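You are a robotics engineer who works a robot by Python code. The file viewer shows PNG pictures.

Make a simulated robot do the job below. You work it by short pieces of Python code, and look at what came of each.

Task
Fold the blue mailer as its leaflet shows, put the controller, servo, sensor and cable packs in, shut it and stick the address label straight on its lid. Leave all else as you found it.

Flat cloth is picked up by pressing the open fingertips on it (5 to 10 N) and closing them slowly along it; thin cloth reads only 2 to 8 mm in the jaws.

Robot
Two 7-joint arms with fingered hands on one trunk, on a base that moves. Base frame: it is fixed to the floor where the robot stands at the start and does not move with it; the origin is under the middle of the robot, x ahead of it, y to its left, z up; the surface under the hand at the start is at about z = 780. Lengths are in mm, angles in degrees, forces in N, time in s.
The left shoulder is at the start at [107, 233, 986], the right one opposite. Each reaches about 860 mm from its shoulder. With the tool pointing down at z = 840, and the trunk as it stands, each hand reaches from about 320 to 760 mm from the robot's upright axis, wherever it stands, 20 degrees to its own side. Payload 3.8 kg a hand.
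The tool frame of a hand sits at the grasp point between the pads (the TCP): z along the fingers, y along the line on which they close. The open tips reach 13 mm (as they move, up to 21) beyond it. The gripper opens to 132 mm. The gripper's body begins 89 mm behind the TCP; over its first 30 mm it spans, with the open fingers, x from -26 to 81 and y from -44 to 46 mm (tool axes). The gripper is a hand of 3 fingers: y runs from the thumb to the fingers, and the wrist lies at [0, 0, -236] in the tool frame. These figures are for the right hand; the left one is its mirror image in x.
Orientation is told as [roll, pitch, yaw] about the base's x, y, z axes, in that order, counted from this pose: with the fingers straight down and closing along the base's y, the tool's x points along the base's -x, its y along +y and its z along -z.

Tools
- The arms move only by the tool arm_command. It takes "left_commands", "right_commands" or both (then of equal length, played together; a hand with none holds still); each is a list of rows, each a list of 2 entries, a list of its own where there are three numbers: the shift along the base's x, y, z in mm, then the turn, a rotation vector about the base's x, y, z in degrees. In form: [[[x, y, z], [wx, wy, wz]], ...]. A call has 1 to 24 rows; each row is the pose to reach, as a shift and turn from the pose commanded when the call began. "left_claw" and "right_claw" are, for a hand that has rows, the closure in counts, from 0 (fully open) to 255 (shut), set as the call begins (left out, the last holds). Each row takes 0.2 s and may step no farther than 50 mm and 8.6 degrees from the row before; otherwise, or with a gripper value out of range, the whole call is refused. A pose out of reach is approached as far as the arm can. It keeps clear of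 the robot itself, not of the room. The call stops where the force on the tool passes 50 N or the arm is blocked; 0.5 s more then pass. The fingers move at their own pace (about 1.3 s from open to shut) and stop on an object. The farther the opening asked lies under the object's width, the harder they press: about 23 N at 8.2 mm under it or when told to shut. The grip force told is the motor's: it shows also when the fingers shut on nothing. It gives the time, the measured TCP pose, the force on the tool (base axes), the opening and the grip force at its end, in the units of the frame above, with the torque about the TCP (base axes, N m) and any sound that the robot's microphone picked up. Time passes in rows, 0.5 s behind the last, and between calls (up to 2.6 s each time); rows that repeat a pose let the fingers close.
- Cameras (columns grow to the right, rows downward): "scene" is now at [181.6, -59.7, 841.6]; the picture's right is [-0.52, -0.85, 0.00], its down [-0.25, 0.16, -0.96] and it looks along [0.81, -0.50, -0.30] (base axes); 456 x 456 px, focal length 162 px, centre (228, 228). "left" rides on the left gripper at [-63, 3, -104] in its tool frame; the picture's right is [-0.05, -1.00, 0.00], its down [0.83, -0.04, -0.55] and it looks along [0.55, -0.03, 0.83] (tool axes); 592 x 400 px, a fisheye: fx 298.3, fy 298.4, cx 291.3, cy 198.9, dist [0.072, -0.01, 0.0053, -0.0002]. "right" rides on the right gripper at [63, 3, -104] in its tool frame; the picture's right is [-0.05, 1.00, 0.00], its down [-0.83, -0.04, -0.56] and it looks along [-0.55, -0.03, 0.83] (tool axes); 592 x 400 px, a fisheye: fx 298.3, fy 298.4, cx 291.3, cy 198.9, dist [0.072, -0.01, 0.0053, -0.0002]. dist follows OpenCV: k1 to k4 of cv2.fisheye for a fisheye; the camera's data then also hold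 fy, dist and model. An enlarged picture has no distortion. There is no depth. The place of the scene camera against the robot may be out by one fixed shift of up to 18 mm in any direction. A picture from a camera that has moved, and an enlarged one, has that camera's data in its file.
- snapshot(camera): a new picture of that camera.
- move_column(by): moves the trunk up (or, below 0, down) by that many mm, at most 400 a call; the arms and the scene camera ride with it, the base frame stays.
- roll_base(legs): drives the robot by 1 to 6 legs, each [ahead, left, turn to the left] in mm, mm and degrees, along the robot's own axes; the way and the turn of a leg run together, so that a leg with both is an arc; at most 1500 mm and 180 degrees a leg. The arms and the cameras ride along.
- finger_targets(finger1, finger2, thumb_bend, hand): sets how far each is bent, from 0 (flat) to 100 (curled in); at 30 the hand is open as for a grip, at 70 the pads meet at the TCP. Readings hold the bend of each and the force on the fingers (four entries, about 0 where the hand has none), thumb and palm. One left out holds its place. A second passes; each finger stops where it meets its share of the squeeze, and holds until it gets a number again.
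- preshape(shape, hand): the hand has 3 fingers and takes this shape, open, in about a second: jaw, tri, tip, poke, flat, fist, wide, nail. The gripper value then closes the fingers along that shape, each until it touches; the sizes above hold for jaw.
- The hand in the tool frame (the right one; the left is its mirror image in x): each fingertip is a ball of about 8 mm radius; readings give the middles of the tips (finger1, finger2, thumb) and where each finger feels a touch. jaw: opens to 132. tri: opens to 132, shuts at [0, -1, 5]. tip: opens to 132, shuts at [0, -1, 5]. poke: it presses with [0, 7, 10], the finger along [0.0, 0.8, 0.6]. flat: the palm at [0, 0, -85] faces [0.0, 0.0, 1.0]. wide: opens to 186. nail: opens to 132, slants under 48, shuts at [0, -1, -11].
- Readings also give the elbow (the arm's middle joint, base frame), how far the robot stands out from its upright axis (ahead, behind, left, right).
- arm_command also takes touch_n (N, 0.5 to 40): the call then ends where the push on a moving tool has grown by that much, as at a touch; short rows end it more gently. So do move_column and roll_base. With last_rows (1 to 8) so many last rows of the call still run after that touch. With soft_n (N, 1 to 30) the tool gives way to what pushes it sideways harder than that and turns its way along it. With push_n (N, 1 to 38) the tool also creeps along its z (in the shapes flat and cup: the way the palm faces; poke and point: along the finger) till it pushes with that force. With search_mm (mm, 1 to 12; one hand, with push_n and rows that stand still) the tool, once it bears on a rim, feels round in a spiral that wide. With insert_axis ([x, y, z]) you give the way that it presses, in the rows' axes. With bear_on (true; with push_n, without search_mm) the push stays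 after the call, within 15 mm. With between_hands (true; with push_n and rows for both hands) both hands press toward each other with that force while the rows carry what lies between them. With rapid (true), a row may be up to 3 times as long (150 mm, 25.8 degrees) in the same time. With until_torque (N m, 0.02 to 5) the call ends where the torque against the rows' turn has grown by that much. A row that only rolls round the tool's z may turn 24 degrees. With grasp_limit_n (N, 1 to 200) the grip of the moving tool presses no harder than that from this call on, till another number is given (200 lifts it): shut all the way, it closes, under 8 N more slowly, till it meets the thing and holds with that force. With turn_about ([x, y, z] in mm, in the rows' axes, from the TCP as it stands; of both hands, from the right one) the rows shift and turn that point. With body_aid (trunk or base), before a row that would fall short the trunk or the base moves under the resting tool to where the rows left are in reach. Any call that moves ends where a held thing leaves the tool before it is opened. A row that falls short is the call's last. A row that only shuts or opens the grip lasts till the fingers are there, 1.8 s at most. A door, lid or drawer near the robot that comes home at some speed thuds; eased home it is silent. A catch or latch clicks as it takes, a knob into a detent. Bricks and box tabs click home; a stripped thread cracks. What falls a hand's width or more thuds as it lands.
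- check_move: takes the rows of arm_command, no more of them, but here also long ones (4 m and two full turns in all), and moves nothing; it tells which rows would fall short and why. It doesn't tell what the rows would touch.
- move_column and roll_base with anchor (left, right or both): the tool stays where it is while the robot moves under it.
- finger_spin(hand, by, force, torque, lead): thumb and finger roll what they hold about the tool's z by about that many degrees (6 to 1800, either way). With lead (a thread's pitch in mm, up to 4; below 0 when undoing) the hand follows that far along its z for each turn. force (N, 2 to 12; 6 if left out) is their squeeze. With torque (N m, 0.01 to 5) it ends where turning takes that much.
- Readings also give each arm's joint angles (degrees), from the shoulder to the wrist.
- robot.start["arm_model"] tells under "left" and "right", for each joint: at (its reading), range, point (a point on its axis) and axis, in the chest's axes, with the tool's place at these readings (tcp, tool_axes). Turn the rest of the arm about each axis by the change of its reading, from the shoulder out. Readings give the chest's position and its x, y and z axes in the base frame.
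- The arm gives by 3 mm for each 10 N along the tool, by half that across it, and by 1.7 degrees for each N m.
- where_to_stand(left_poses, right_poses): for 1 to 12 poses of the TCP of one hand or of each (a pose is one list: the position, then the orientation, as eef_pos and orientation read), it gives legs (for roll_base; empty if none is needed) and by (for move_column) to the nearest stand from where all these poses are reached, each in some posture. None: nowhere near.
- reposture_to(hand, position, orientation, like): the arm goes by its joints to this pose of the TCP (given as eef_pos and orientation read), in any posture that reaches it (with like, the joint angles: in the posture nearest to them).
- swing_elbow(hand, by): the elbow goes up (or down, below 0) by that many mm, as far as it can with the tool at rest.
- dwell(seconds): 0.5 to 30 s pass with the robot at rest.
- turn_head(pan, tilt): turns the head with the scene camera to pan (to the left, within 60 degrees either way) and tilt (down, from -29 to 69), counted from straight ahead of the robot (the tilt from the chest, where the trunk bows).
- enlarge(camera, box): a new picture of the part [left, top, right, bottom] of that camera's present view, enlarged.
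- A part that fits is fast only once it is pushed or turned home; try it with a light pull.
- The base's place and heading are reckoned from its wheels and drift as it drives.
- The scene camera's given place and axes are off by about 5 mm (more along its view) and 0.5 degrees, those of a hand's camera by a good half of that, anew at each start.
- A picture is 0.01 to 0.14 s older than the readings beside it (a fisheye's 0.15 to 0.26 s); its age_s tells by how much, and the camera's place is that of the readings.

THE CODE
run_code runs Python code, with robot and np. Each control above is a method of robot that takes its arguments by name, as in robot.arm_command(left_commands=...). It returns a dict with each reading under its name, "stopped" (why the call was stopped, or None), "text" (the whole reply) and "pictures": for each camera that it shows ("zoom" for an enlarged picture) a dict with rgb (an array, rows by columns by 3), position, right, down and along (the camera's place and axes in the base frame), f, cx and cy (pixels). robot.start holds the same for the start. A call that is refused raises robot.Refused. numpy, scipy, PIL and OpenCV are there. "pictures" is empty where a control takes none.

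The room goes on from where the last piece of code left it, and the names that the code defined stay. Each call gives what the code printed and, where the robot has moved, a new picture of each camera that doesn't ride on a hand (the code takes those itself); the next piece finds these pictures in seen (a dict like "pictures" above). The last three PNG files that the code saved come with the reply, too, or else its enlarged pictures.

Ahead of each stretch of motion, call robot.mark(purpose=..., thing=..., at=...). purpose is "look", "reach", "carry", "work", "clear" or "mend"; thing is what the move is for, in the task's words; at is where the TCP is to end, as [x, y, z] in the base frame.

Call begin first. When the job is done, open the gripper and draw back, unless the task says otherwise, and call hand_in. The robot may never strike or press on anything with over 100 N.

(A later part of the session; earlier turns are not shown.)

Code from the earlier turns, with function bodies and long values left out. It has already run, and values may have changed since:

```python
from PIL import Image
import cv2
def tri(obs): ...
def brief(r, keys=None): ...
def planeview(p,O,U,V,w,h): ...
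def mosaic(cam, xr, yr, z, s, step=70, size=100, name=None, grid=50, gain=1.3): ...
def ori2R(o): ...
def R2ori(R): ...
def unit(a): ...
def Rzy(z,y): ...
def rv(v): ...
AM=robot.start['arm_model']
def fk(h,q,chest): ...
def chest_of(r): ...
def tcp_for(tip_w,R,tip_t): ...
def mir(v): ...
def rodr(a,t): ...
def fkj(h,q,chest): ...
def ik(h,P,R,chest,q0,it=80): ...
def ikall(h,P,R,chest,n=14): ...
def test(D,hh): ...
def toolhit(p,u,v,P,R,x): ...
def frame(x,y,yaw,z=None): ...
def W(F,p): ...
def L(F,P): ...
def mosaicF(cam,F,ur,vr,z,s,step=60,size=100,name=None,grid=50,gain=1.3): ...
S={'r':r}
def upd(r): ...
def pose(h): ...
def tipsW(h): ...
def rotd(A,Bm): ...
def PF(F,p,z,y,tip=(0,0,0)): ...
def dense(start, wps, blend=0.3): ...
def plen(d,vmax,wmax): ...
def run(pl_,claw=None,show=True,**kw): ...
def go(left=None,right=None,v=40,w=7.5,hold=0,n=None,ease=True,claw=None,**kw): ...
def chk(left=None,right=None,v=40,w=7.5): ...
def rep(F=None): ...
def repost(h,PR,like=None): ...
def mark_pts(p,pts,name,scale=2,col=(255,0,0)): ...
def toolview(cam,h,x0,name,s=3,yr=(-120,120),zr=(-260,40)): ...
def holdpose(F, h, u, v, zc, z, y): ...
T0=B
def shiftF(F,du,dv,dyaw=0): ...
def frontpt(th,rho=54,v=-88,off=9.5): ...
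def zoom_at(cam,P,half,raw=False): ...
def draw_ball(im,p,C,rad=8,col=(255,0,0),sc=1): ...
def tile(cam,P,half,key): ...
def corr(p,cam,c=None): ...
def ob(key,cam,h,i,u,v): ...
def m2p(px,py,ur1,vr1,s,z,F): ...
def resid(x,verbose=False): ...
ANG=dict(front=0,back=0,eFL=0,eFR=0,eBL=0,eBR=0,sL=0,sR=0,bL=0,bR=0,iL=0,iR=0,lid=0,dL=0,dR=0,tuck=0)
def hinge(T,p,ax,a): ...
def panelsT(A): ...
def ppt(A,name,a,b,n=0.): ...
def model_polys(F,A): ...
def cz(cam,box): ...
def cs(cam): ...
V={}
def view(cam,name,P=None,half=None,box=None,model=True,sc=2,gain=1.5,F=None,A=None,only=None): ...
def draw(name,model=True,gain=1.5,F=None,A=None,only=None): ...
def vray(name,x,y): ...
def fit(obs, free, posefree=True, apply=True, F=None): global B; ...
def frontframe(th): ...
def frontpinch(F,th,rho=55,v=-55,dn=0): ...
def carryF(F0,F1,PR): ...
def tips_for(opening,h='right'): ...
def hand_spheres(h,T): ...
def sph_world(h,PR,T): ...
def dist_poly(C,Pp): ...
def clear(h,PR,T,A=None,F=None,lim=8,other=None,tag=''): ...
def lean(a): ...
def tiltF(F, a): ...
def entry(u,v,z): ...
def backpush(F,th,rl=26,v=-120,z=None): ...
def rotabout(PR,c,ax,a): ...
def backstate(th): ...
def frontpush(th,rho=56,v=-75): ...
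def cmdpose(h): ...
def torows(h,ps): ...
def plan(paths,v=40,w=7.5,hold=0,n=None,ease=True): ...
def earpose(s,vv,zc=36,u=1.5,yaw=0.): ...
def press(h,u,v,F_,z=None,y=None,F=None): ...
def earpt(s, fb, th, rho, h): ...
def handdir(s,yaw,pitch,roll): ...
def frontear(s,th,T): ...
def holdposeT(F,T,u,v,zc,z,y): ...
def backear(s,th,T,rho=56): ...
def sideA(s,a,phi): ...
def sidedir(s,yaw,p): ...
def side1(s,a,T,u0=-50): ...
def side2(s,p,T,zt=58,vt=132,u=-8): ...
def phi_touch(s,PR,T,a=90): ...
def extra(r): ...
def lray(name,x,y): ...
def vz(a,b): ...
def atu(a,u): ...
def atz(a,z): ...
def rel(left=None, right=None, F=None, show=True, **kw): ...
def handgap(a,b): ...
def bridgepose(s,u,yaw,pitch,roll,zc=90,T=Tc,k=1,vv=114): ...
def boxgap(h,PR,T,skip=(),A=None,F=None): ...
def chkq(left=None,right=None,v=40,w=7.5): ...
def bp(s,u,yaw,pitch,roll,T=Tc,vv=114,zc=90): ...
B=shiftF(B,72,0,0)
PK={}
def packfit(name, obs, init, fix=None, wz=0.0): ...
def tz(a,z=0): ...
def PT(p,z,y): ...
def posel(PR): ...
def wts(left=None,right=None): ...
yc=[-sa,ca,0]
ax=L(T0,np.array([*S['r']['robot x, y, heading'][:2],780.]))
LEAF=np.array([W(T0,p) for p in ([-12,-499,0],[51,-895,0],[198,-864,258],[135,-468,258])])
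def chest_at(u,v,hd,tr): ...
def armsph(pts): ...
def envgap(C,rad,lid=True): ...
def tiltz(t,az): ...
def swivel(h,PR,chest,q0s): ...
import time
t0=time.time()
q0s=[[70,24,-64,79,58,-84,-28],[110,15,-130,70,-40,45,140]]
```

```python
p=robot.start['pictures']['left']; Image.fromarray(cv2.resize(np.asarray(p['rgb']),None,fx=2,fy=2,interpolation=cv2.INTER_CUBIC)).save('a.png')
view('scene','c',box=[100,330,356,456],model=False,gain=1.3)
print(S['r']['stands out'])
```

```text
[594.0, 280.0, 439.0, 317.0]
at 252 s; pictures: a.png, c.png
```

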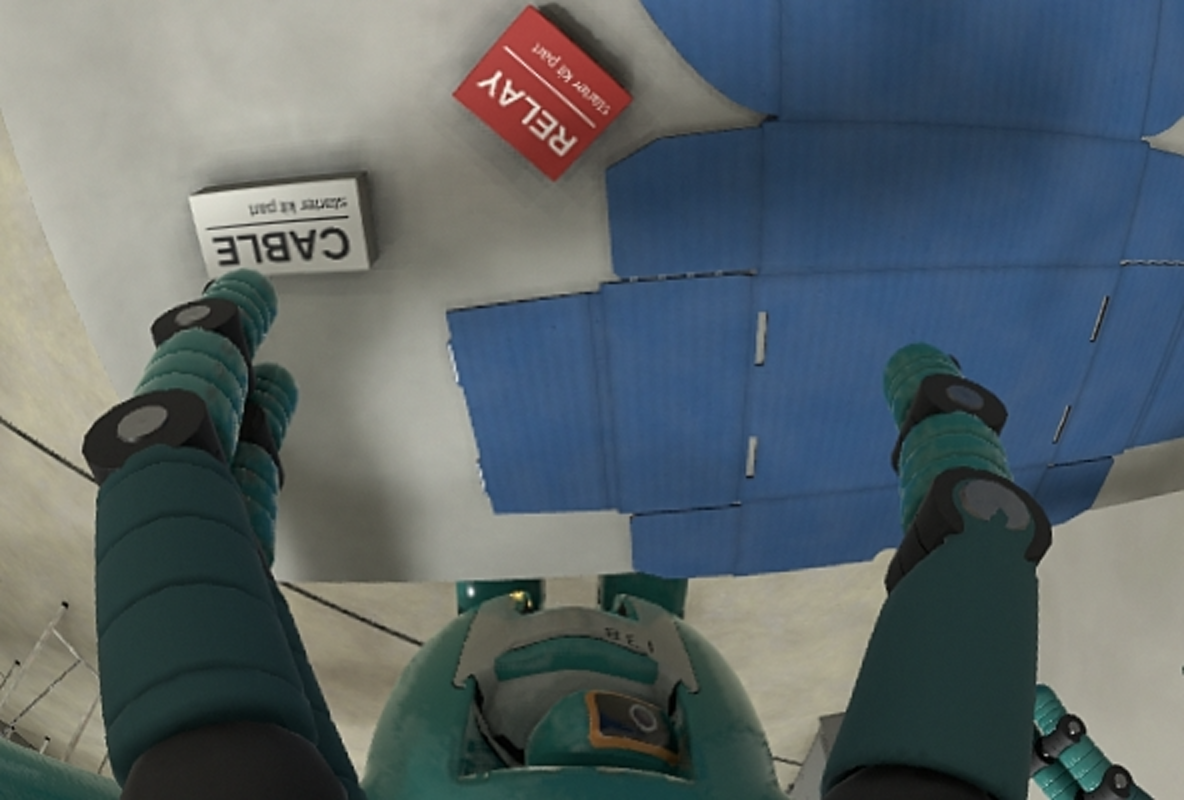

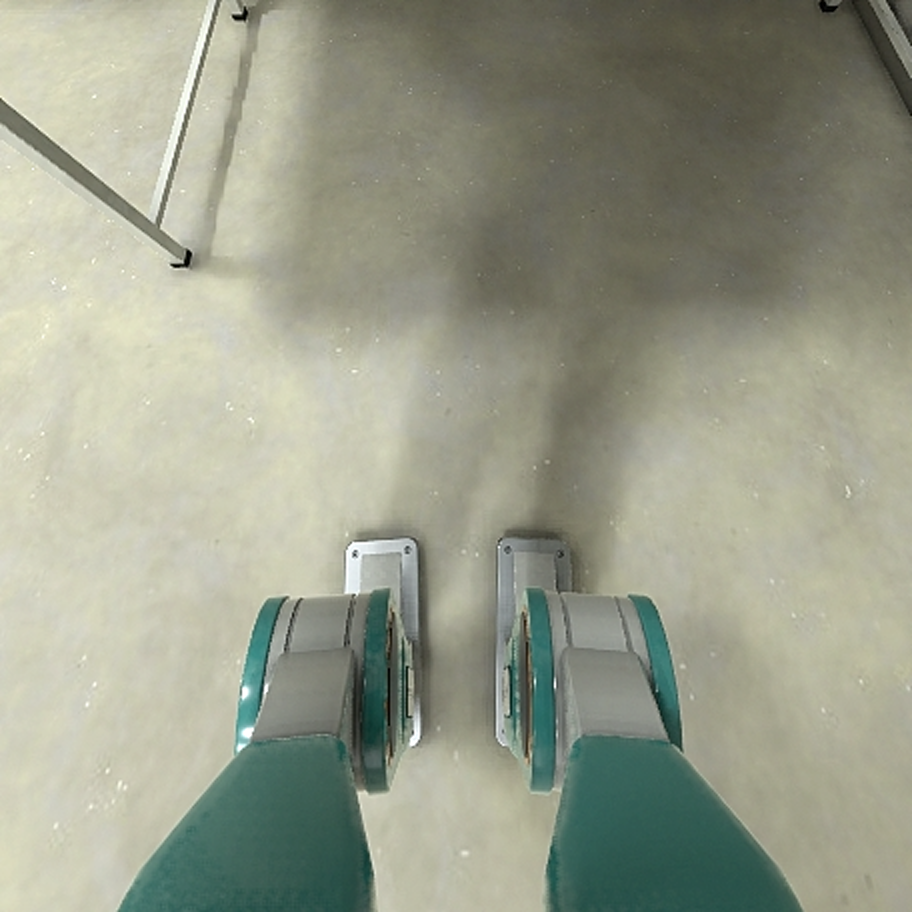

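```python
B=shiftF(B,0,-1.5,0)
T40=tips_for(40); T40l=tips_for(40,'left')
RA=PF(B,[0,-117,70],*sidedir(-1,0,108)); RB=PF(B,[-8,-125,115],*sidedir(-1,0,95))
def down(p,az,t=0,taz=0): return PT(p,tiltz(t,taz),[np.cos(np.radians(az)),np.sin(np.radians(az)),0])
RC=down([-110,-220,150],160); RD=down([-130,-340,160],235)
LA=PF(B,[0,114,105],*sidedir(1,0,88)); LB=down([-130,110,160],-90)
pl=plan({'right':[RA,RB,RC,RD],'left':[LA,LB]},w=8)
print([(boxgap('right',p,T40)[0],str(boxgap('right',p,T40)[1])) for p in pl['right'][:10]])
print([(boxgap('left',p,T40l)[0],str(boxgap('left',p,T40l)[1])) for p in pl['left'][:24:3]])
print(chkq(right=[RA,RB,RC,RD],left=[LA,LB],w=8))
```

```text
[(12.2, 'thJ3'), (13.1, 'f2tip'), (11.3, 'f1tip'), (24.3, 'f1tip'), (25.5, 'f1tip'), (29.8, 'f2tip'), (35.4, 'f2tip'), (43.6, 'f2tip'), (53.4, 'f2tip'), (64.9, 'f2tip')]
[(10.6, 'thtip'), (11.3, 'thtip'), (16.0, 'thtip'), (26.2, 'thtip'), (35.2, 'thtip'), (45.4, 'thtip'), (56.3, 'thtip'), (67.9, 'thtip')]
23 rows; every row is in reach
at 252 s; pictures: scene
```

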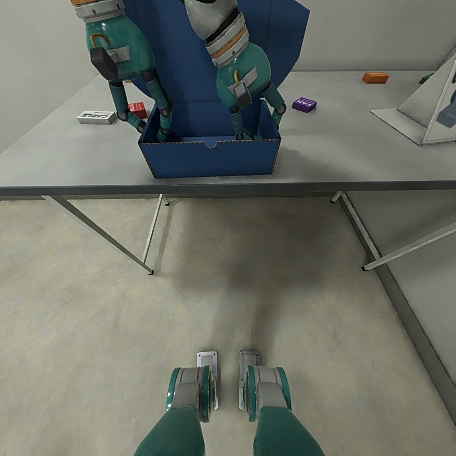

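```python
robot.mark(purpose='clear',thing='mailer',at=RD[0].round(0).tolist())
r=rel(left=[([0,1,0],[0,0,0])]*2,right=[([0,0,1],[0,0,0])]*2,left_claw=178,right_claw=200,show=False)
print(r['left_opening'],r['right_opening'],r['stopped'])
if r['left_opening']>25 and r['right_opening']>25:
    r=go(right=[RA,RB,RC,RD],left=[LA,LB],w=8)
    view('right','a',model=False,gain=1.3)
    view('scene','c',box=[130,20,310,200],model=True,gain=1.5)
```

```text
39.9 40.8 None
t 258.1 stopped: None
 left tcp [-90.2 101.6 159.1] z [-0.0, -0.0, -1.0] y [-0.02, -1.0, 0.0] F [ 0.2 -0.1 -0.3] open 39.8 ff [0.0, 0.0, 0.0, 0.0, 0.1, 0.0]
      tips [[-102.9, 74.8, 154.9], [-79.2, 74.1, 154.1], [-89.8, 131.4, 155.2]] q [78, 50, -60, 104, 84, -96, -21]
 right tcp [ -96.6 -349.4  160.8] z [0.0, 0.0, -1.0] y [-0.58, -0.81, -0.0] F [0.  0.2 0.1] open 40.9 ff [0.0, 0.0, 0.0, 0.1, 0.0, 0.0]
      tips [[-102.9, -379.7, 155.6], [-122.9, -365.2, 155.9], [-79.5, -325.9, 157.6]] q [106, 78, -108, 103, -76, 66, -16]
at 258 s; pictures: scene, a.png, c.png
```

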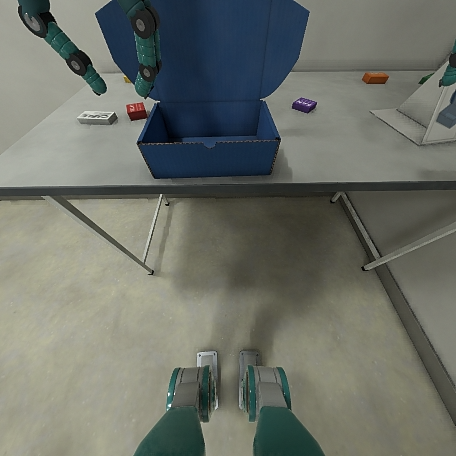

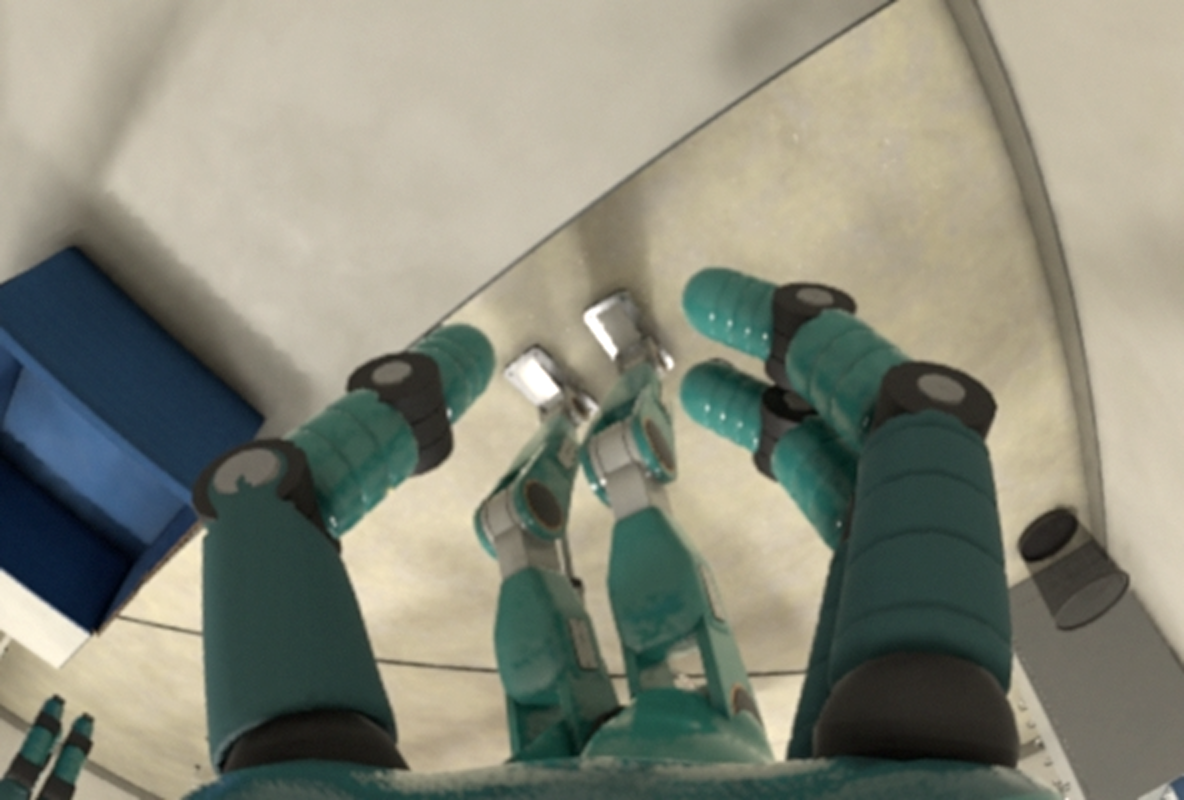

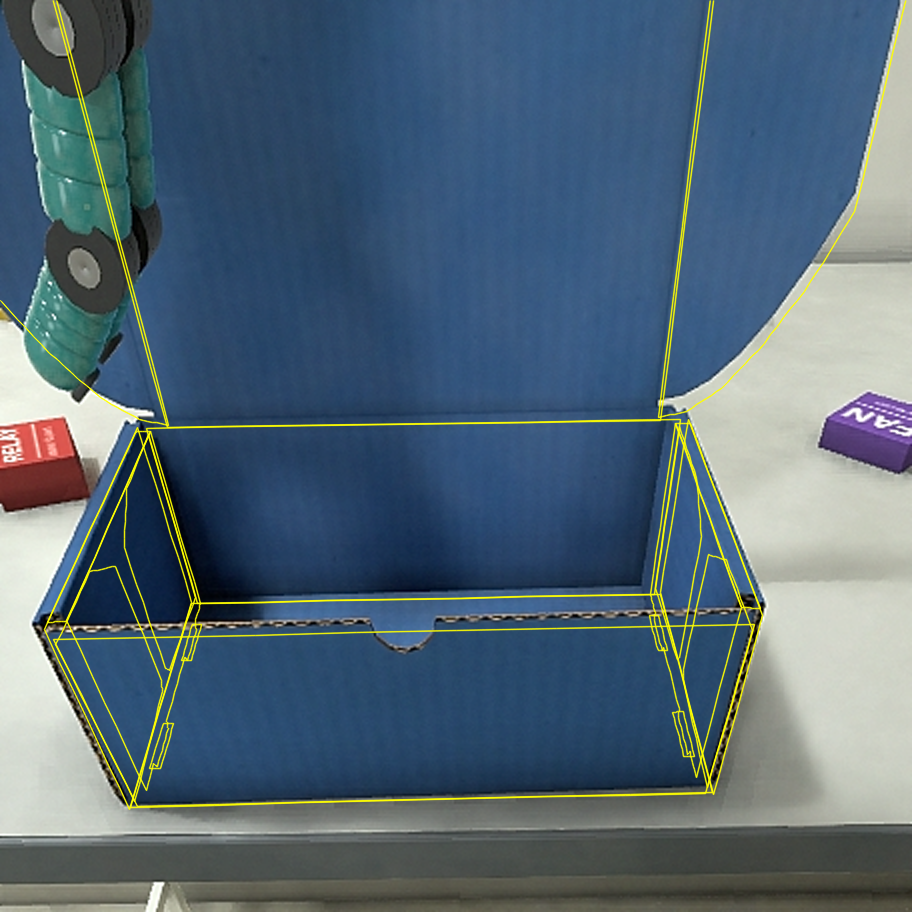

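```python
view('right','a',box=[225,190,415,390],model=False,gain=1.2)
```

```text
at 258 s; pictures: a.png
```

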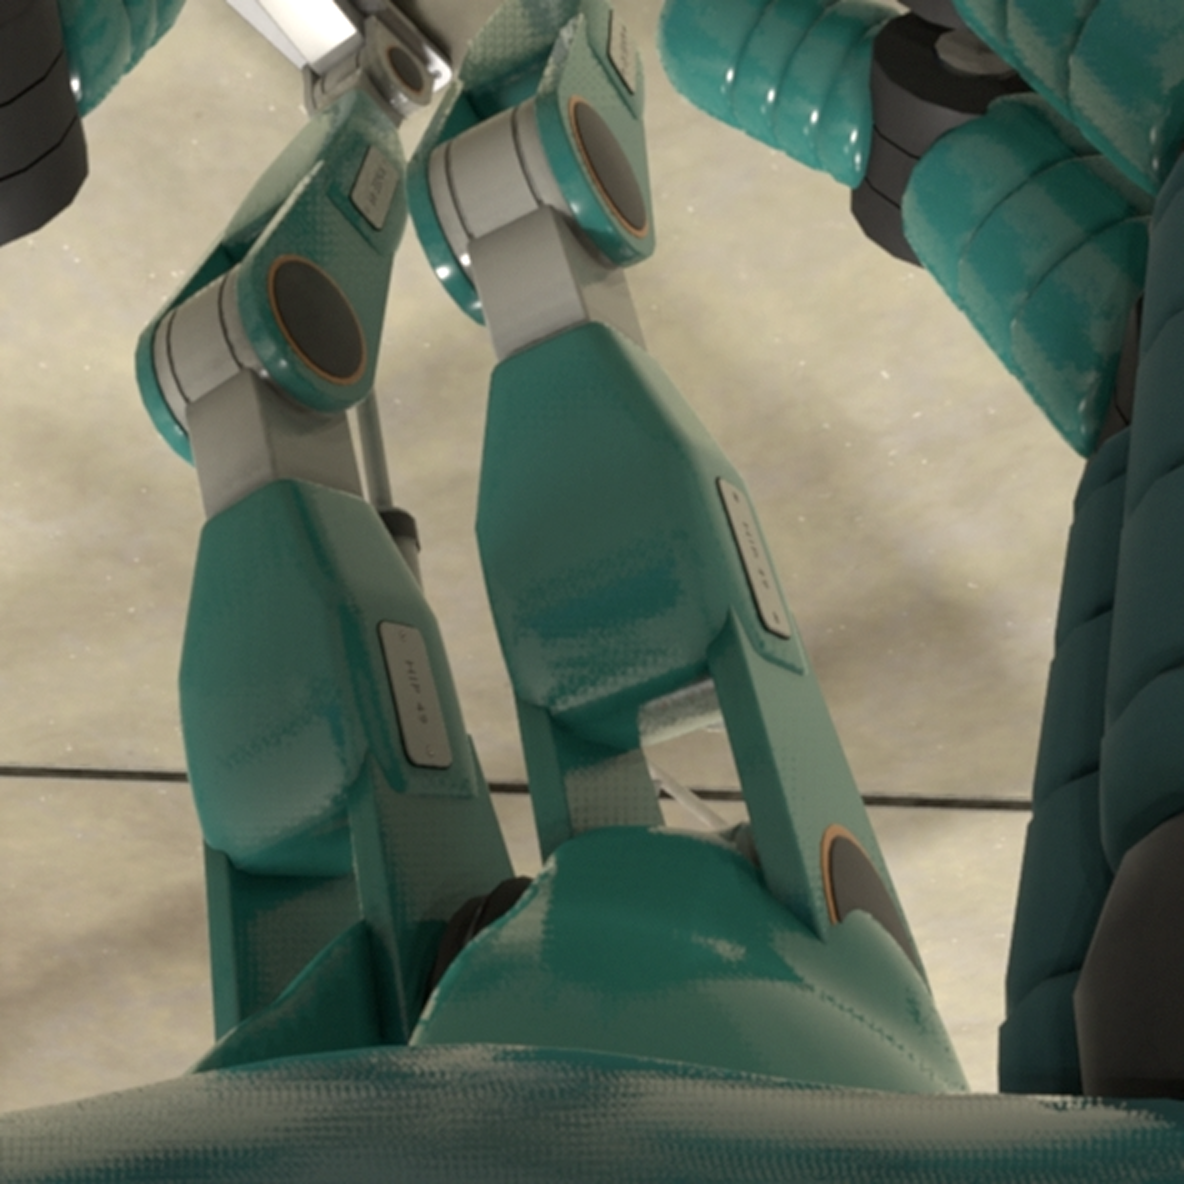

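```python
def RF(): 
    x,y,h=S['r']['robot x, y, heading']; return frame(x,y,h)
F_=RF()
def rr(p): o,w=vray('a',*p); return L(F_,o),w@F_[1]
def aty(p,y): o,w=rr(p); return (o+w*(y-o[1])/w[1]).round(0)
def pair(pl_,pr_,dy=210):
    (o,w1),(_,w2)=rr(pl_),rr(pr_); t=np.linalg.lstsq(np.array([w1,-w2]).T,np.array([0,dy,0]),rcond=None)[0]; return (o+w1*t[0]).round(0),(o+w2*t[1]).round(0)
for n,a,b in (('knee disc',(318,320),(610,167)),('thigh start',(275,482),(585,322)),('plate',(415,693),(755,557)),('thigh top',(350,785),(712,650)),('thigh top2',(210,845),(520,695))): print(n,pair(a,b))
print('hip disc',aty((875,905),-165),'belly bottom',aty((630,828),0),aty((630,828),-40),'belly side',aty((960,1080),-140), aty((420,1035),60))
```

```text
knee disc (array([  14.,   71., -408.]), array([  11., -139., -406.]))
thigh start (array([   4.,  104., -306.]), array([   4., -106., -307.]))
plate (array([-102.,   83., -221.]), array([-105., -127., -217.]))
thigh top (array([ -72.,  102., -161.]), array([ -76., -108., -156.]))
thigh top2 (array([ -91.,  215., -175.]), array([ -86.,    5., -182.]))
hip disc [ -45. -165.  -12.] belly bottom [-177.   -0. -152.] [-101.  -40. -105.] belly side [-163. -140.    1.] [-73.  60. -35.]
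at 258 s; pictures: none, as the robot has not moved
```

```python
def shoulder(h,chest): return chest[0]+chest[1]@np.array([27,243*(1 if h=='left' else -1),1.])
def circle(h,PR,chest,step=15):
    sh=shoulder(h,chest); wr=PR[0]-236*PR[1][:,2]; d=wr-sh; D=np.linalg.norm(d); e=d/D
    if D>620: return D,[]
    a=(324**2-299**2+D*D)/(2*D); r_=np.sqrt(324**2-a*a); up=unit(np.array([0,0,1.])-e*e[2]); out_=np.cross(up,e)*(1 if h=='left' else -1); o=[]
    for ang in range(-30,181,step):
        el=sh+e*a+r_*(up*np.cos(np.radians(ang))+out_*np.sin(np.radians(ang))); o.append(envgap(*armsph([0,sh,0,el,0,wr]))[0])
    return round(D),o
print('swivel from up (0) over outward (90) to down (180):',list(range(-30,181,15)))
for h,sts in (('right',[(-245,-480,0),(-245,-520,12),(-245,-480,20),(-245,-560,20),(-245,-480,35)]),('left',[(-245,-600,-35),(-245,-600,-45),(-245,-560,-50),(-245,-560,-60),(-250,-520,-70)])):
    for st in sts:
        for t,taz in ((15,-56),(20,-30)):
            print(h,st,t,circle(h,PT([415,-834,14],tiltz(t,taz),yc),chest_at(*st,200)))
```

```text
swivel from up (0) over outward (90) to down (180): [-30, -15, 0, 15, 30, 45, 60, 75, 90, 105, 120, 135, 150, 165, 180]
right (-245, -480, 0) 15 (np.float64(630.7975425922206), [])
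right (-245, -480, 0) 20 (599, [16, 18, 18, 15, 9, 1, -8, -19, -29, -38, -40, -36, -36, -40, -44])
right (-245, -520, 12) 15 (580, [53, 58, 58, 54, 46, 34, 18, 1, -17, -35, -41, -36, -43, -48, -52])
right (-245, -520, 12) 20 (548, [50, 54, 53, 49, 40, 11, -12, -26, -30, -35, -38, -45, -49, -42, -40])
right (-245, -480, 20) 15 (555, [77, 80, 78, 72, 62, 44, 23, 5, -18, -38, -38, -43, -51, -42, -47])
right (-245, -480, 20) 20 (524, [68, 68, 65, 59, 50, 18, -6, -21, -26, -36, -39, -49, -42, -45, -49])
right (-245, -560, 20) 15 (549, [75, 79, 79, 71, 35, 5, -19, -33, -38, -33, -37, -49, -49, -42, -43])
right (-245, -560, 20) 20 (516, [64, 67, 66, 57, 16, -20, -48, -65, -70, -64, -47, -46, -39, -45, -51])
right (-245, -480, 35) 15 (510, [108, 109, 105, 96, 64, 30, 5, -9, -17, -39, -41, -50, -45, -47, -58])
right (-245, -480, 35) 20 (481, [89, 88, 83, 75, 46, 9, -17, -32, -34, -34, -44, -45, -47, -42, -49])
left (-245, -600, -35) 15 (np.float64(621.0801845186533), [])
left (-245, -600, -35) 20 (602, [24, 33, 40, 45, 47, 45, 40, 26, 9, -10, -29, -46, -54, -52, -52])
left (-245, -600, -45) 15 (580, [59, 73, 84, 91, 92, 80, 64, 45, 24, 1, -23, -45, -51, -40, -40])
left (-245, -600, -45) 20 (562, [44, 58, 69, 77, 83, 85, 69, 47, 22, -5, -33, -56, -51, -37, -48])
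left (-245, -560, -50) 15 (585, [59, 73, 84, 92, 87, 76, 62, 47, 28, 7, -15, -36, -57, -47, -34])
left (-245, -560, -50) 20 (567, [44, 57, 69, 78, 83, 82, 66, 48, 27, 2, -24, -47, -58, -44, -42])
left (-245, -560, -60) 15 (546, [76, 92, 106, 113, 105, 92, 75, 55, 33, 10, -12, -28, -31, -45, -52])
left (-245, -560, -60) 20 (528, [56, 70, 83, 92, 99, 96, 77, 55, 31, 5, -19, -33, -33, -51, -44])
left (-250, -520, -70) 15 (539, [79, 96, 110, 113, 104, 93, 79, 59, 36, 12, -13, -33, -36, -37, -57])
left (-250, -520, -70) 20 (521, [58, 73, 85, 96, 102, 95, 80, 58, 34, 7, -19, -39, -34, -43, -50])
at 258 s; pictures: none, as the robot has not moved
```

```python
F_=RF(); ch=chest_of(S['r']); qR=np.array(S['r']['right_joint angles']); qL=np.array(S['r']['left_joint angles'])
print('elbows',L(F_,np.array(S['r']['right_elbow'])).round(),L(F_,np.array(S['r']['left_elbow'])).round(),'tcp',L(F_,pose('right')[0]).round(),L(F_,pose('left')[0]).round())
def dn(F,p,az,t=0,taz=0): return PF(F,p,tiltz(t,taz),[np.cos(np.radians(az)),np.sin(np.radians(az)),0])
for az in (270,235,180):
    PR=dn(F_,[100,-300,-120],az,10,0)
    for q0 in ([-40,20,0,110,0,60,0],[-30,40,-30,110,-20,60,0],[-40,20,0,110,160,-60,160]):
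        q,e,pts=ik('right',*PR,ch,q0); print(az,q.round().astype(int),round(e,1),L(F_,pts[3]).round())
PR=dn(F_,[100,-300,-120],250,10,0); q,e,pts=ik('right',*PR,ch,[-40,20,0,110,0,60,0])
for k in np.linspace(0,1,9):
    P,A,pts,_=fkj('right',qR+(q-qR)*k,ch); print(L(F_,P).round(),(A[:,2]@F_[1]).round(1),L(F_,pts[3]).round())
print(chkq(right=[dn(F_,[330,-340,130],240),dn(F_,[200,-330,20],245,5),PR]))
```

```text
elbows [ 226. -480.  505.] [309. 394. 368.] tcp [ 456. -321.  161.] [447. 130. 159.]
270 [-42  14  -4 133  11 -72  92] 0.0 [-232. -303.  181.]
270 [-42  14  -4 133  11 -72  91] 0.0 [-232. -301.  181.]
270 [ 68 -23 147 135 164  84 147] 62.0 [231. -89. 202.]
235 [-42   4   1 133  11 -74 116] 0.0 [-230. -251.  172.]
235 [ -36   41  -20  134 -164   67  -22] 27.5 [-185. -438.  217.]
235 [-42   7  -1 133  11 -74 118] 0.0 [-232. -264.  174.]
180 [ -38   37  -17  134 -164   68   28] 25.6 [-198. -417.  211.]
180 [ -37   40  -20  134 -164   67   32] 27.1 [-188. -434.  216.]
180 [-40 -15  12 133   9 -78 150] 0.0 [-198. -155.  160.]
[ 456. -322.  159.] [ 0. -0. -1.] [ 228. -480.  507.]
[ 412. -157.   97.] [-0.1  0.4 -0.9] [ 261. -468.  434.]
[364. -21. 100.] [-0.1  0.8 -0.6] [ 264. -458.  345.]
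[358.  54. 142.] [ 0.1  1.  -0.2] [ 230. -447.  253.]
[397.  49. 164.] [0.4 0.9 0. ] [ 162. -432.  174.]
[434. -25. 124.] [ 0.8  0.6 -0.1] [  68. -409.  121.]
[ 408. -135.   28.] [ 0.9  0.3 -0.4] [ -39. -376.  103.]
[ 290. -238.  -73.] [ 0.6  0.1 -0.8] [-145. -331.  123.]
[ 100. -300. -120.] [ 0.2 -0.  -1. ] [-232. -276.  176.]
13 rows; right hand would fall short: row 8, 9, 10, 11, 12, 13 (row 8: joint 3, 4 at its end (1 is at the shoulder); short by 40.0 mm and 2.0 degrees; another posture of the arm reaches the last pose; with body_aid the robot looks for a place from which the rows are in reach)
at 258 s; pictures: scene
```

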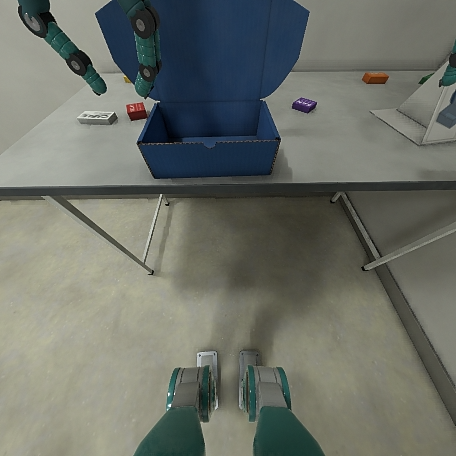

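```python
def jpath(h,qa,qb,ch,F,n=9):
    Pa_=fkj(h,qa,ch)[0]; Pb_=fkj(h,qb,ch)[0]; out=[]; dev=0
    for k in np.linspace(0,1,n):
        P,A,pts,_=fkj(h,qa+(qb-qa)*k,ch); e=unit(Pb_-Pa_); d=P-Pa_; dev=max(dev,np.linalg.norm(d-e*(d@e))); out.append(L(F,P).round().astype(int).tolist())
    return out,round(dev),L(F,pts[3]).round(),(A[:,2]@F[1]).round(2),(A[:,0]@F[1]).round(2)
PM=dn(F_,[290,-340,70],240); qM,e,pts=ik('right',*PM,ch,qR); print(qM.round(),e,L(F_,pts[3]).round(),chkq(right=[PM]))
for qa in (qR,qM):
  for qb in ([-20,12,-20,40,-70,15,-16],[-10,15,-60,50,-70,30,-16],[-30,15,0,80,-120,50,-16],[-35,18,-10,105,-150,60,-16],[-30,20,-30,90,-110,55,-16]):
    print(qb,*jpath('right',qa,np.array(qb,float),ch,F_))
```

```text
[  65.   95.  -81.  135. -103.   63.   -2.] 3.7235304245661583e-13 [ 127. -548.  446.] 6 rows; every row is in reach
[-20, 12, -20, 40, -70, 15, -16] [[456, -322, 159], [477, -267, 89], [480, -211, 15], [469, -166, -58], [443, -142, -134], [394, -147, -216], [304, -177, -304], [152, -218, -382], [-65, -243, -417]] 249 [-126. -299.  106.] [ 0.2  0.3 -0.9] [-0.9 -0.2 -0.2]
[-10, 15, -60, 50, -70, 30, -16] [[456, -322, 159], [450, -290, 72], [421, -251, -18], [372, -209, -105], [303, -164, -182], [220, -121, -245], [125, -80, -292], [18, -43, -322], [-101, -7, -330]] 156 [ -82. -303.   90.] [-0.2  0.8 -0.6] [-0.6 -0.6 -0.6]
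[-30, 15, 0, 80, -120, 50, -16] [[456, -322, 159], [457, -267, 88], [439, -208, 19], [410, -155, -40], [378, -121, -91], [341, -117, -143], [285, -147, -202], [186, -205, -264], [28, -274, -305]] 217 [-177. -320.  139.] [ 0.1  0.5 -0.9] [-0.4 -0.8 -0.5]
[-35, 18, -10, 105, -150, 60, -16] [[456, -322, 159], [438, -276, 76], [402, -222, 0], [356, -167, -61], [311, -124, -105], [270, -105, -140], [225, -121, -177], [155, -173, -217], [38, -252, -244]] 194 [-201. -327.  160.] [-0.   0.3 -1. ] [ 0.2 -0.9 -0.3]
[-30, 20, -30, 90, -110, 55, -16] [[456, -322, 159], [429, -282, 71], [379, -235, -12], [314, -183, -81], [242, -132, -130], [171, -88, -163], [105, -58, -186], [36, -45, -204], [-45, -51, -219]] 108 [-180. -332.  145.] [-0.2  0.8 -0.6] [-0.2 -0.6 -0.8]
[-20, 12, -20, 40, -70, 15, -16] [[290, -340, 70], [320, -300, 19], [342, -259, -35], [355, -226, -91], [353, -212, -153], [325, -217, -226], [252, -237, -306], [122, -253, -379], [-65, -243, -417]] 220 [-126. -299.  106.] [ 0.2  0.3 -0.9] [-0.9 -0.2 -0.2]
[-10, 15, -60, 50, -70, 30, -16] [[290, -340, 70], [286, -311, 6], [270, -276, -61], [240, -236, -125], [198, -193, -186], [143, -148, -240], [75, -103, -285], [-7, -57, -316], [-101, -7, -330]] 113 [ -82. -303.   90.] [-0.2  0.8 -0.6] [-0.6 -0.6 -0.6]
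[-30, 15, 0, 80, -120, 50, -16] [[290, -340, 70], [311, -300, 28], [323, -257, -14], [326, -221, -56], [320, -202, -99], [299, -203, -148], [250, -223, -204], [162, -252, -262], [28, -274, -305]] 172 [-177. -320.  139.] [ 0.1  0.5 -0.9] [-0.4 -0.8 -0.5]
[-35, 18, -10, 105, -150, 60, -16] [[290, -340, 70], [294, -301, 24], [289, -257, -20], [278, -217, -59], [263, -188, -94], [241, -178, -130], [203, -189, -170], [139, -216, -211], [38, -252, -244]] 147 [-201. -327.  160.] [-0.   0.3 -1. ] [ 0.2 -0.9 -0.3]
[-30, 20, -30, 90, -110, 55, -16] [[290, -340, 70], [277, -306, 16], [253, -265, -37], [218, -221, -84], [177, -177, -124], [131, -138, -157], [80, -103, -183], [22, -75, -205], [-45, -51, -219]] 76 [-180. -332.  145.] [-0.2  0.8 -0.6] [-0.2 -0.6 -0.8]
at 258 s; pictures: scene
```

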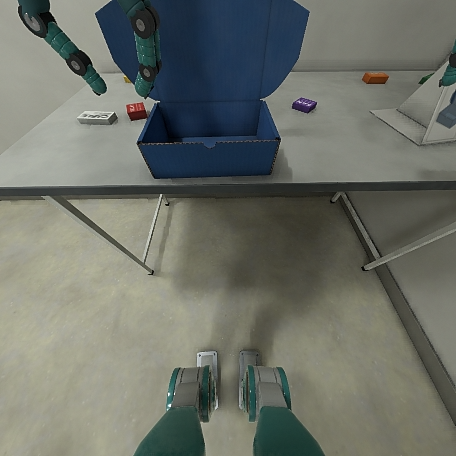

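```python
LC=dn(F_,[330,350,355],270,20,0)
print(chkq(left=[dn(F_,[400,230,280],270,10,0),LC],right=[PM]))
robot.mark(purpose='reach',thing='controller pack',at=W(T0,[415,-834,14]).round(0).tolist())
r=go(left=[dn(F_,[400,230,280],270,10,0),LC],right=[PM],claw={'left':85,'right':215})
ch=chest_of(S['r']); qb=np.array([-35,27,-10,105,-150,60,-16.]); P,A,pts,_=fkj('right',qb,ch); print(L(F_,P).round(),L(F_,pts[3]).round())
print(jpath('right',np.array(S['r']['right_joint angles']),qb,ch,F_))
r=repost('right',(P,A),like=qb)
print(L(F_,np.array(r['left_elbow'])).round(),L(F_,np.array(r['right_elbow'])).round(),r['stands out'])
```

```text
10 rows; every row is in reach
t 260.5 stopped: None
 left tcp [-198.6  325.7  356.3] z [0.34, -0.02, -0.94] y [-0.04, -1.0, 0.0] F [-0.3  0.5  0.2] open 86.9 ff [0.0, 0.1, 0.1, 0.1, 0.0, 0.0]
      tips [[-210.3, 274.0, 347.2], [-188.2, 273.5, 355.4], [-195.2, 378.9, 352.7]] q [70, 120, -35, 133, 113, -78, -48]
 right tcp [-265.8 -362.7   66. ] z [0.0, -0.0, -1.0] y [-0.53, -0.85, 0.0] F [ 0.1  0.4 -0.2] open 29.8 ff [0.1, 0.0, 0.1, 0.0, 0.0, 0.1]
      tips [[-268.0, -389.1, 60.9], [-288.1, -376.1, 60.8], [-254.3, -342.4, 62.3]] q [97, 94, -119, 135, -104, 54, 2]
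[  20. -322. -243.] [-197. -374.  177.]
([[289, -339, 66], [296, -311, 23], [292, -266, -24], [279, -216, -65], [263, -176, -100], [245, -162, -133], [213, -185, -172], [144, -242, -215], [20, -322, -243]], 195, array([-197., -374.,  177.]), array([-0.1,  0.1, -1. ]), array([ 0.3, -0.9, -0.2]))
t 265.5 stopped: None
 left tcp [-198.9  325.4  356.4] z [0.34, -0.02, -0.94] y [-0.04, -1.0, 0.0] F [-0.3 -0.7 -0.5] open 86.9 ff [0.0, 0.1, 0.1, 0.1, 0.0, 0.0]
      tips [[-210.6, 273.8, 347.2], [-188.5, 273.2, 355.4], [-195.5, 378.6, 352.9]] q [69, 118, -36, 133, 111, -79, -47]
 right tcp [-532.5 -334.2 -243.7] z [-0.06, 0.15, -0.99] y [-0.97, -0.26, 0.02] F [ 0.5 -0.4  0.3] open 29.8 ff [0.0, 0.1, 0.1, 0.1, 0.1, 0.0]
      tips [[-551.0, -351.2, -249.8], [-558.2, -328.2, -246.4], [-510.5, -326.5, -247.7]] q [-35, 28, -12, 103, -150, 59, -15]
[ 13. 530. 545.] [-196. -383.  178.] [352.0, 280.0, 613.0, 443.0]
at 266 s; pictures: scene
```

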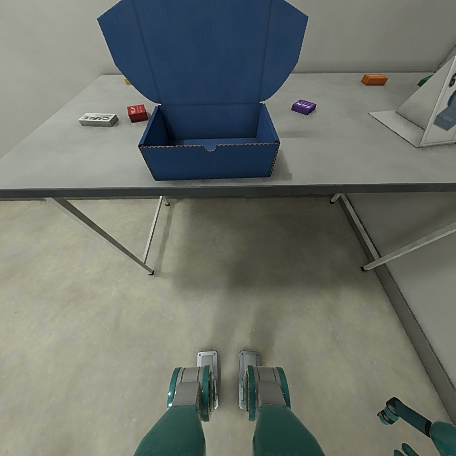

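```python
view('left','d',model=False,gain=1.0)
view('left','a',P=L(B,W(T0,[140,300,10])),half=130,model=False,gain=1.0)
view('left','b',P=L(B,W(T0,[433,341,10])),half=80,model=False,gain=1.0)
```

```text
at 266 s; pictures: d.png, a.png, b.png
```

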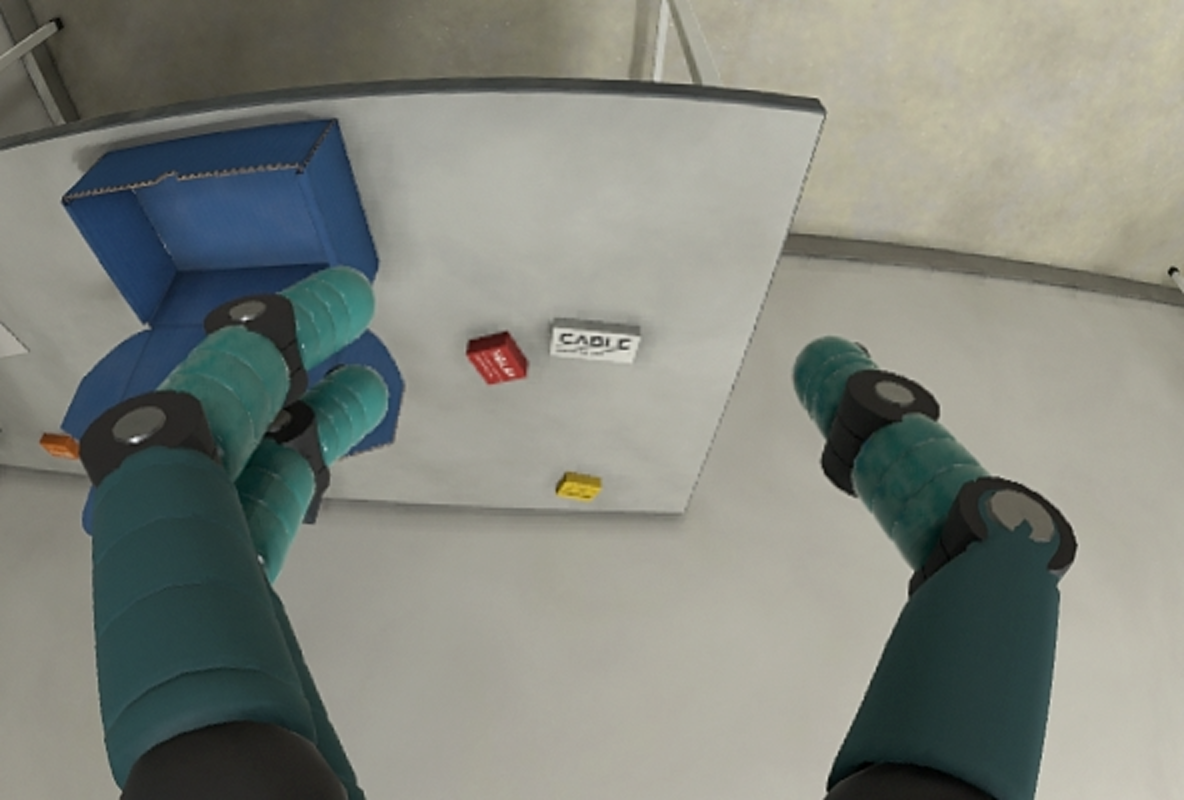

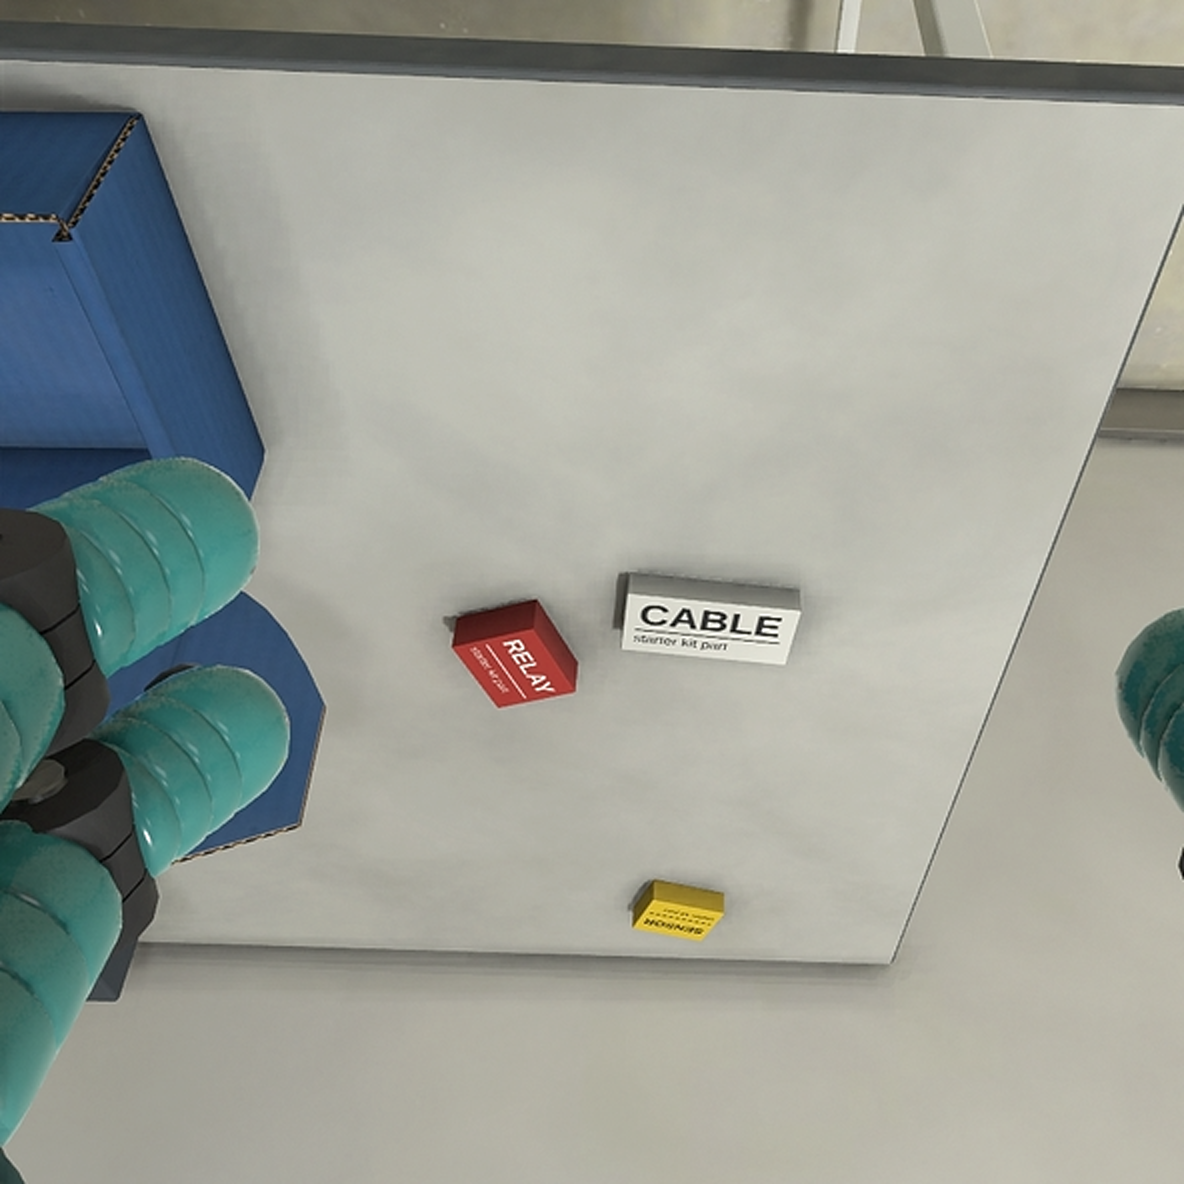

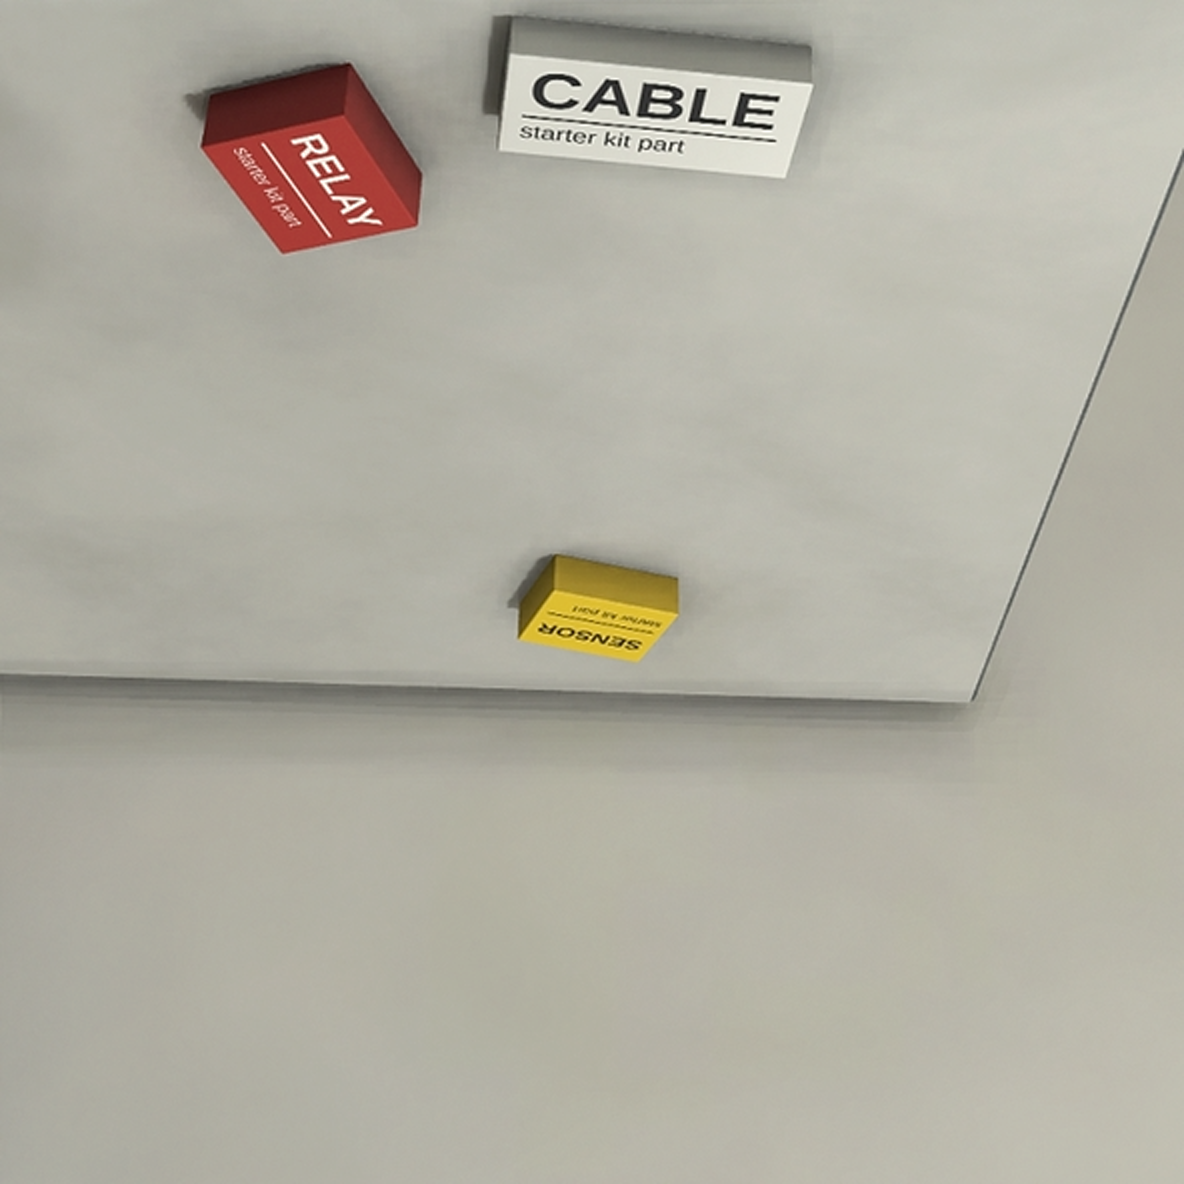

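```python
packfit('CABLE',[('b',508,53,-1,-1,1),('b',813,83,-1,1,1),('b',786,178,1,1,1),('b',499,149,1,-1,1),('b',512,16,-1,-1,0),('b',812,46,-1,1,0)],[125,345,0,45,92,25])
packfit('RELAY',[('b',201,145,-1,-1,1),('b',346,111,-1,1,1),('b',418,225,1,1,1),('b',283,254,1,-1,1),('b',211,95,-1,-1,0),('b',350,64,-1,1,0),('b',423,175,1,1,0)],[160,235,20,55,46,22])
packfit('SENSOR',[('b',553,587,-1,-1,1),('b',679,610,-1,1,1),('b',639,661,1,1,1),('b',518,637,1,-1,1),('b',555,555,-1,-1,0),('b',678,577,-1,1,0)],[433,341,0,45,60,22])
V['st']=(corr(robot.start['pictures']['left'],'left'),2)
packfit('RELAY0',[('st',557,181,-1,1,1),('st',453,97,1,1,1),('st',528,7,1,-1,1),('st',634,102,-1,-1,1)],[175,210,42,*PK['RELAY'][3:]],fix=[0,0,0,0.02,0.02,3])
packfit('CABLE0',[('st',190,196,1,1,1),('st',354,177,1,-1,1),('st',370,270,-1,-1,1)],PK['CABLE'],fix=[0,0,0,0.02,0.02,3])
print('table corner',tz(('b',972,702)),'front edge',tz(('a',1170,104)),tz(('a',20,62)))
def axisT():
    x,y,h=S['r']['robot x, y, heading']; return np.r_[L(T0,np.array([x,y,780.]))[:2],h-8]
print(axisT())
```

```text
CABLE [134.4 347.1  -5.5  43.7  90.2  15. ] res [0.4 0.2 0.4 0.5 0.1 0.1]
RELAY [165.6 242.4  20.4  56.3  47.9  20.3] res [0.1 0.7 0.2 0.5 0.3 0.4 0.3]
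SENSOR [462.1 337.8 -17.8  49.4  55.9  15.6] res [0.2 0.1 0.7 0.5 0.3 0.4]
RELAY0 [170.9 214.5  42.6  56.   46.3  20.3] res [0.7 0.4 0.  0.5]
CABLE0 [129.2 348.   -4.7  45.   88.1  15. ] res [0.1 0.2 0.1]
table corner [559.7 516.6   0. ] front edge [-136.3  498.2    0. ] [-136.2   93.7    0. ]
[-579.3  -11.1   -1. ]
at 266 s; pictures: none, as the robot has not moved
```

```python
r=upd(robot.roll_base(legs=[[260,-440,-54]])); print(r['stopped'],r['t'],axisT(),r['stands out']); extra(r)
view('left','d',model=False,gain=1.0)
print(L(T0,pose('left')[0]),L(T0,pose('right')[0]),L(T0,np.array(r['right_elbow'])))
```

```text
None 270.1 [-555.7 -508.1  -53.1] [352.0, 280.0, 613.0, 442.0]
[]
[ -79.9 -561.8  356. ] [-802.4 -714.9 -242.7] [-978.9 -579.9  181.8]
at 270 s; pictures: scene, d.png
```

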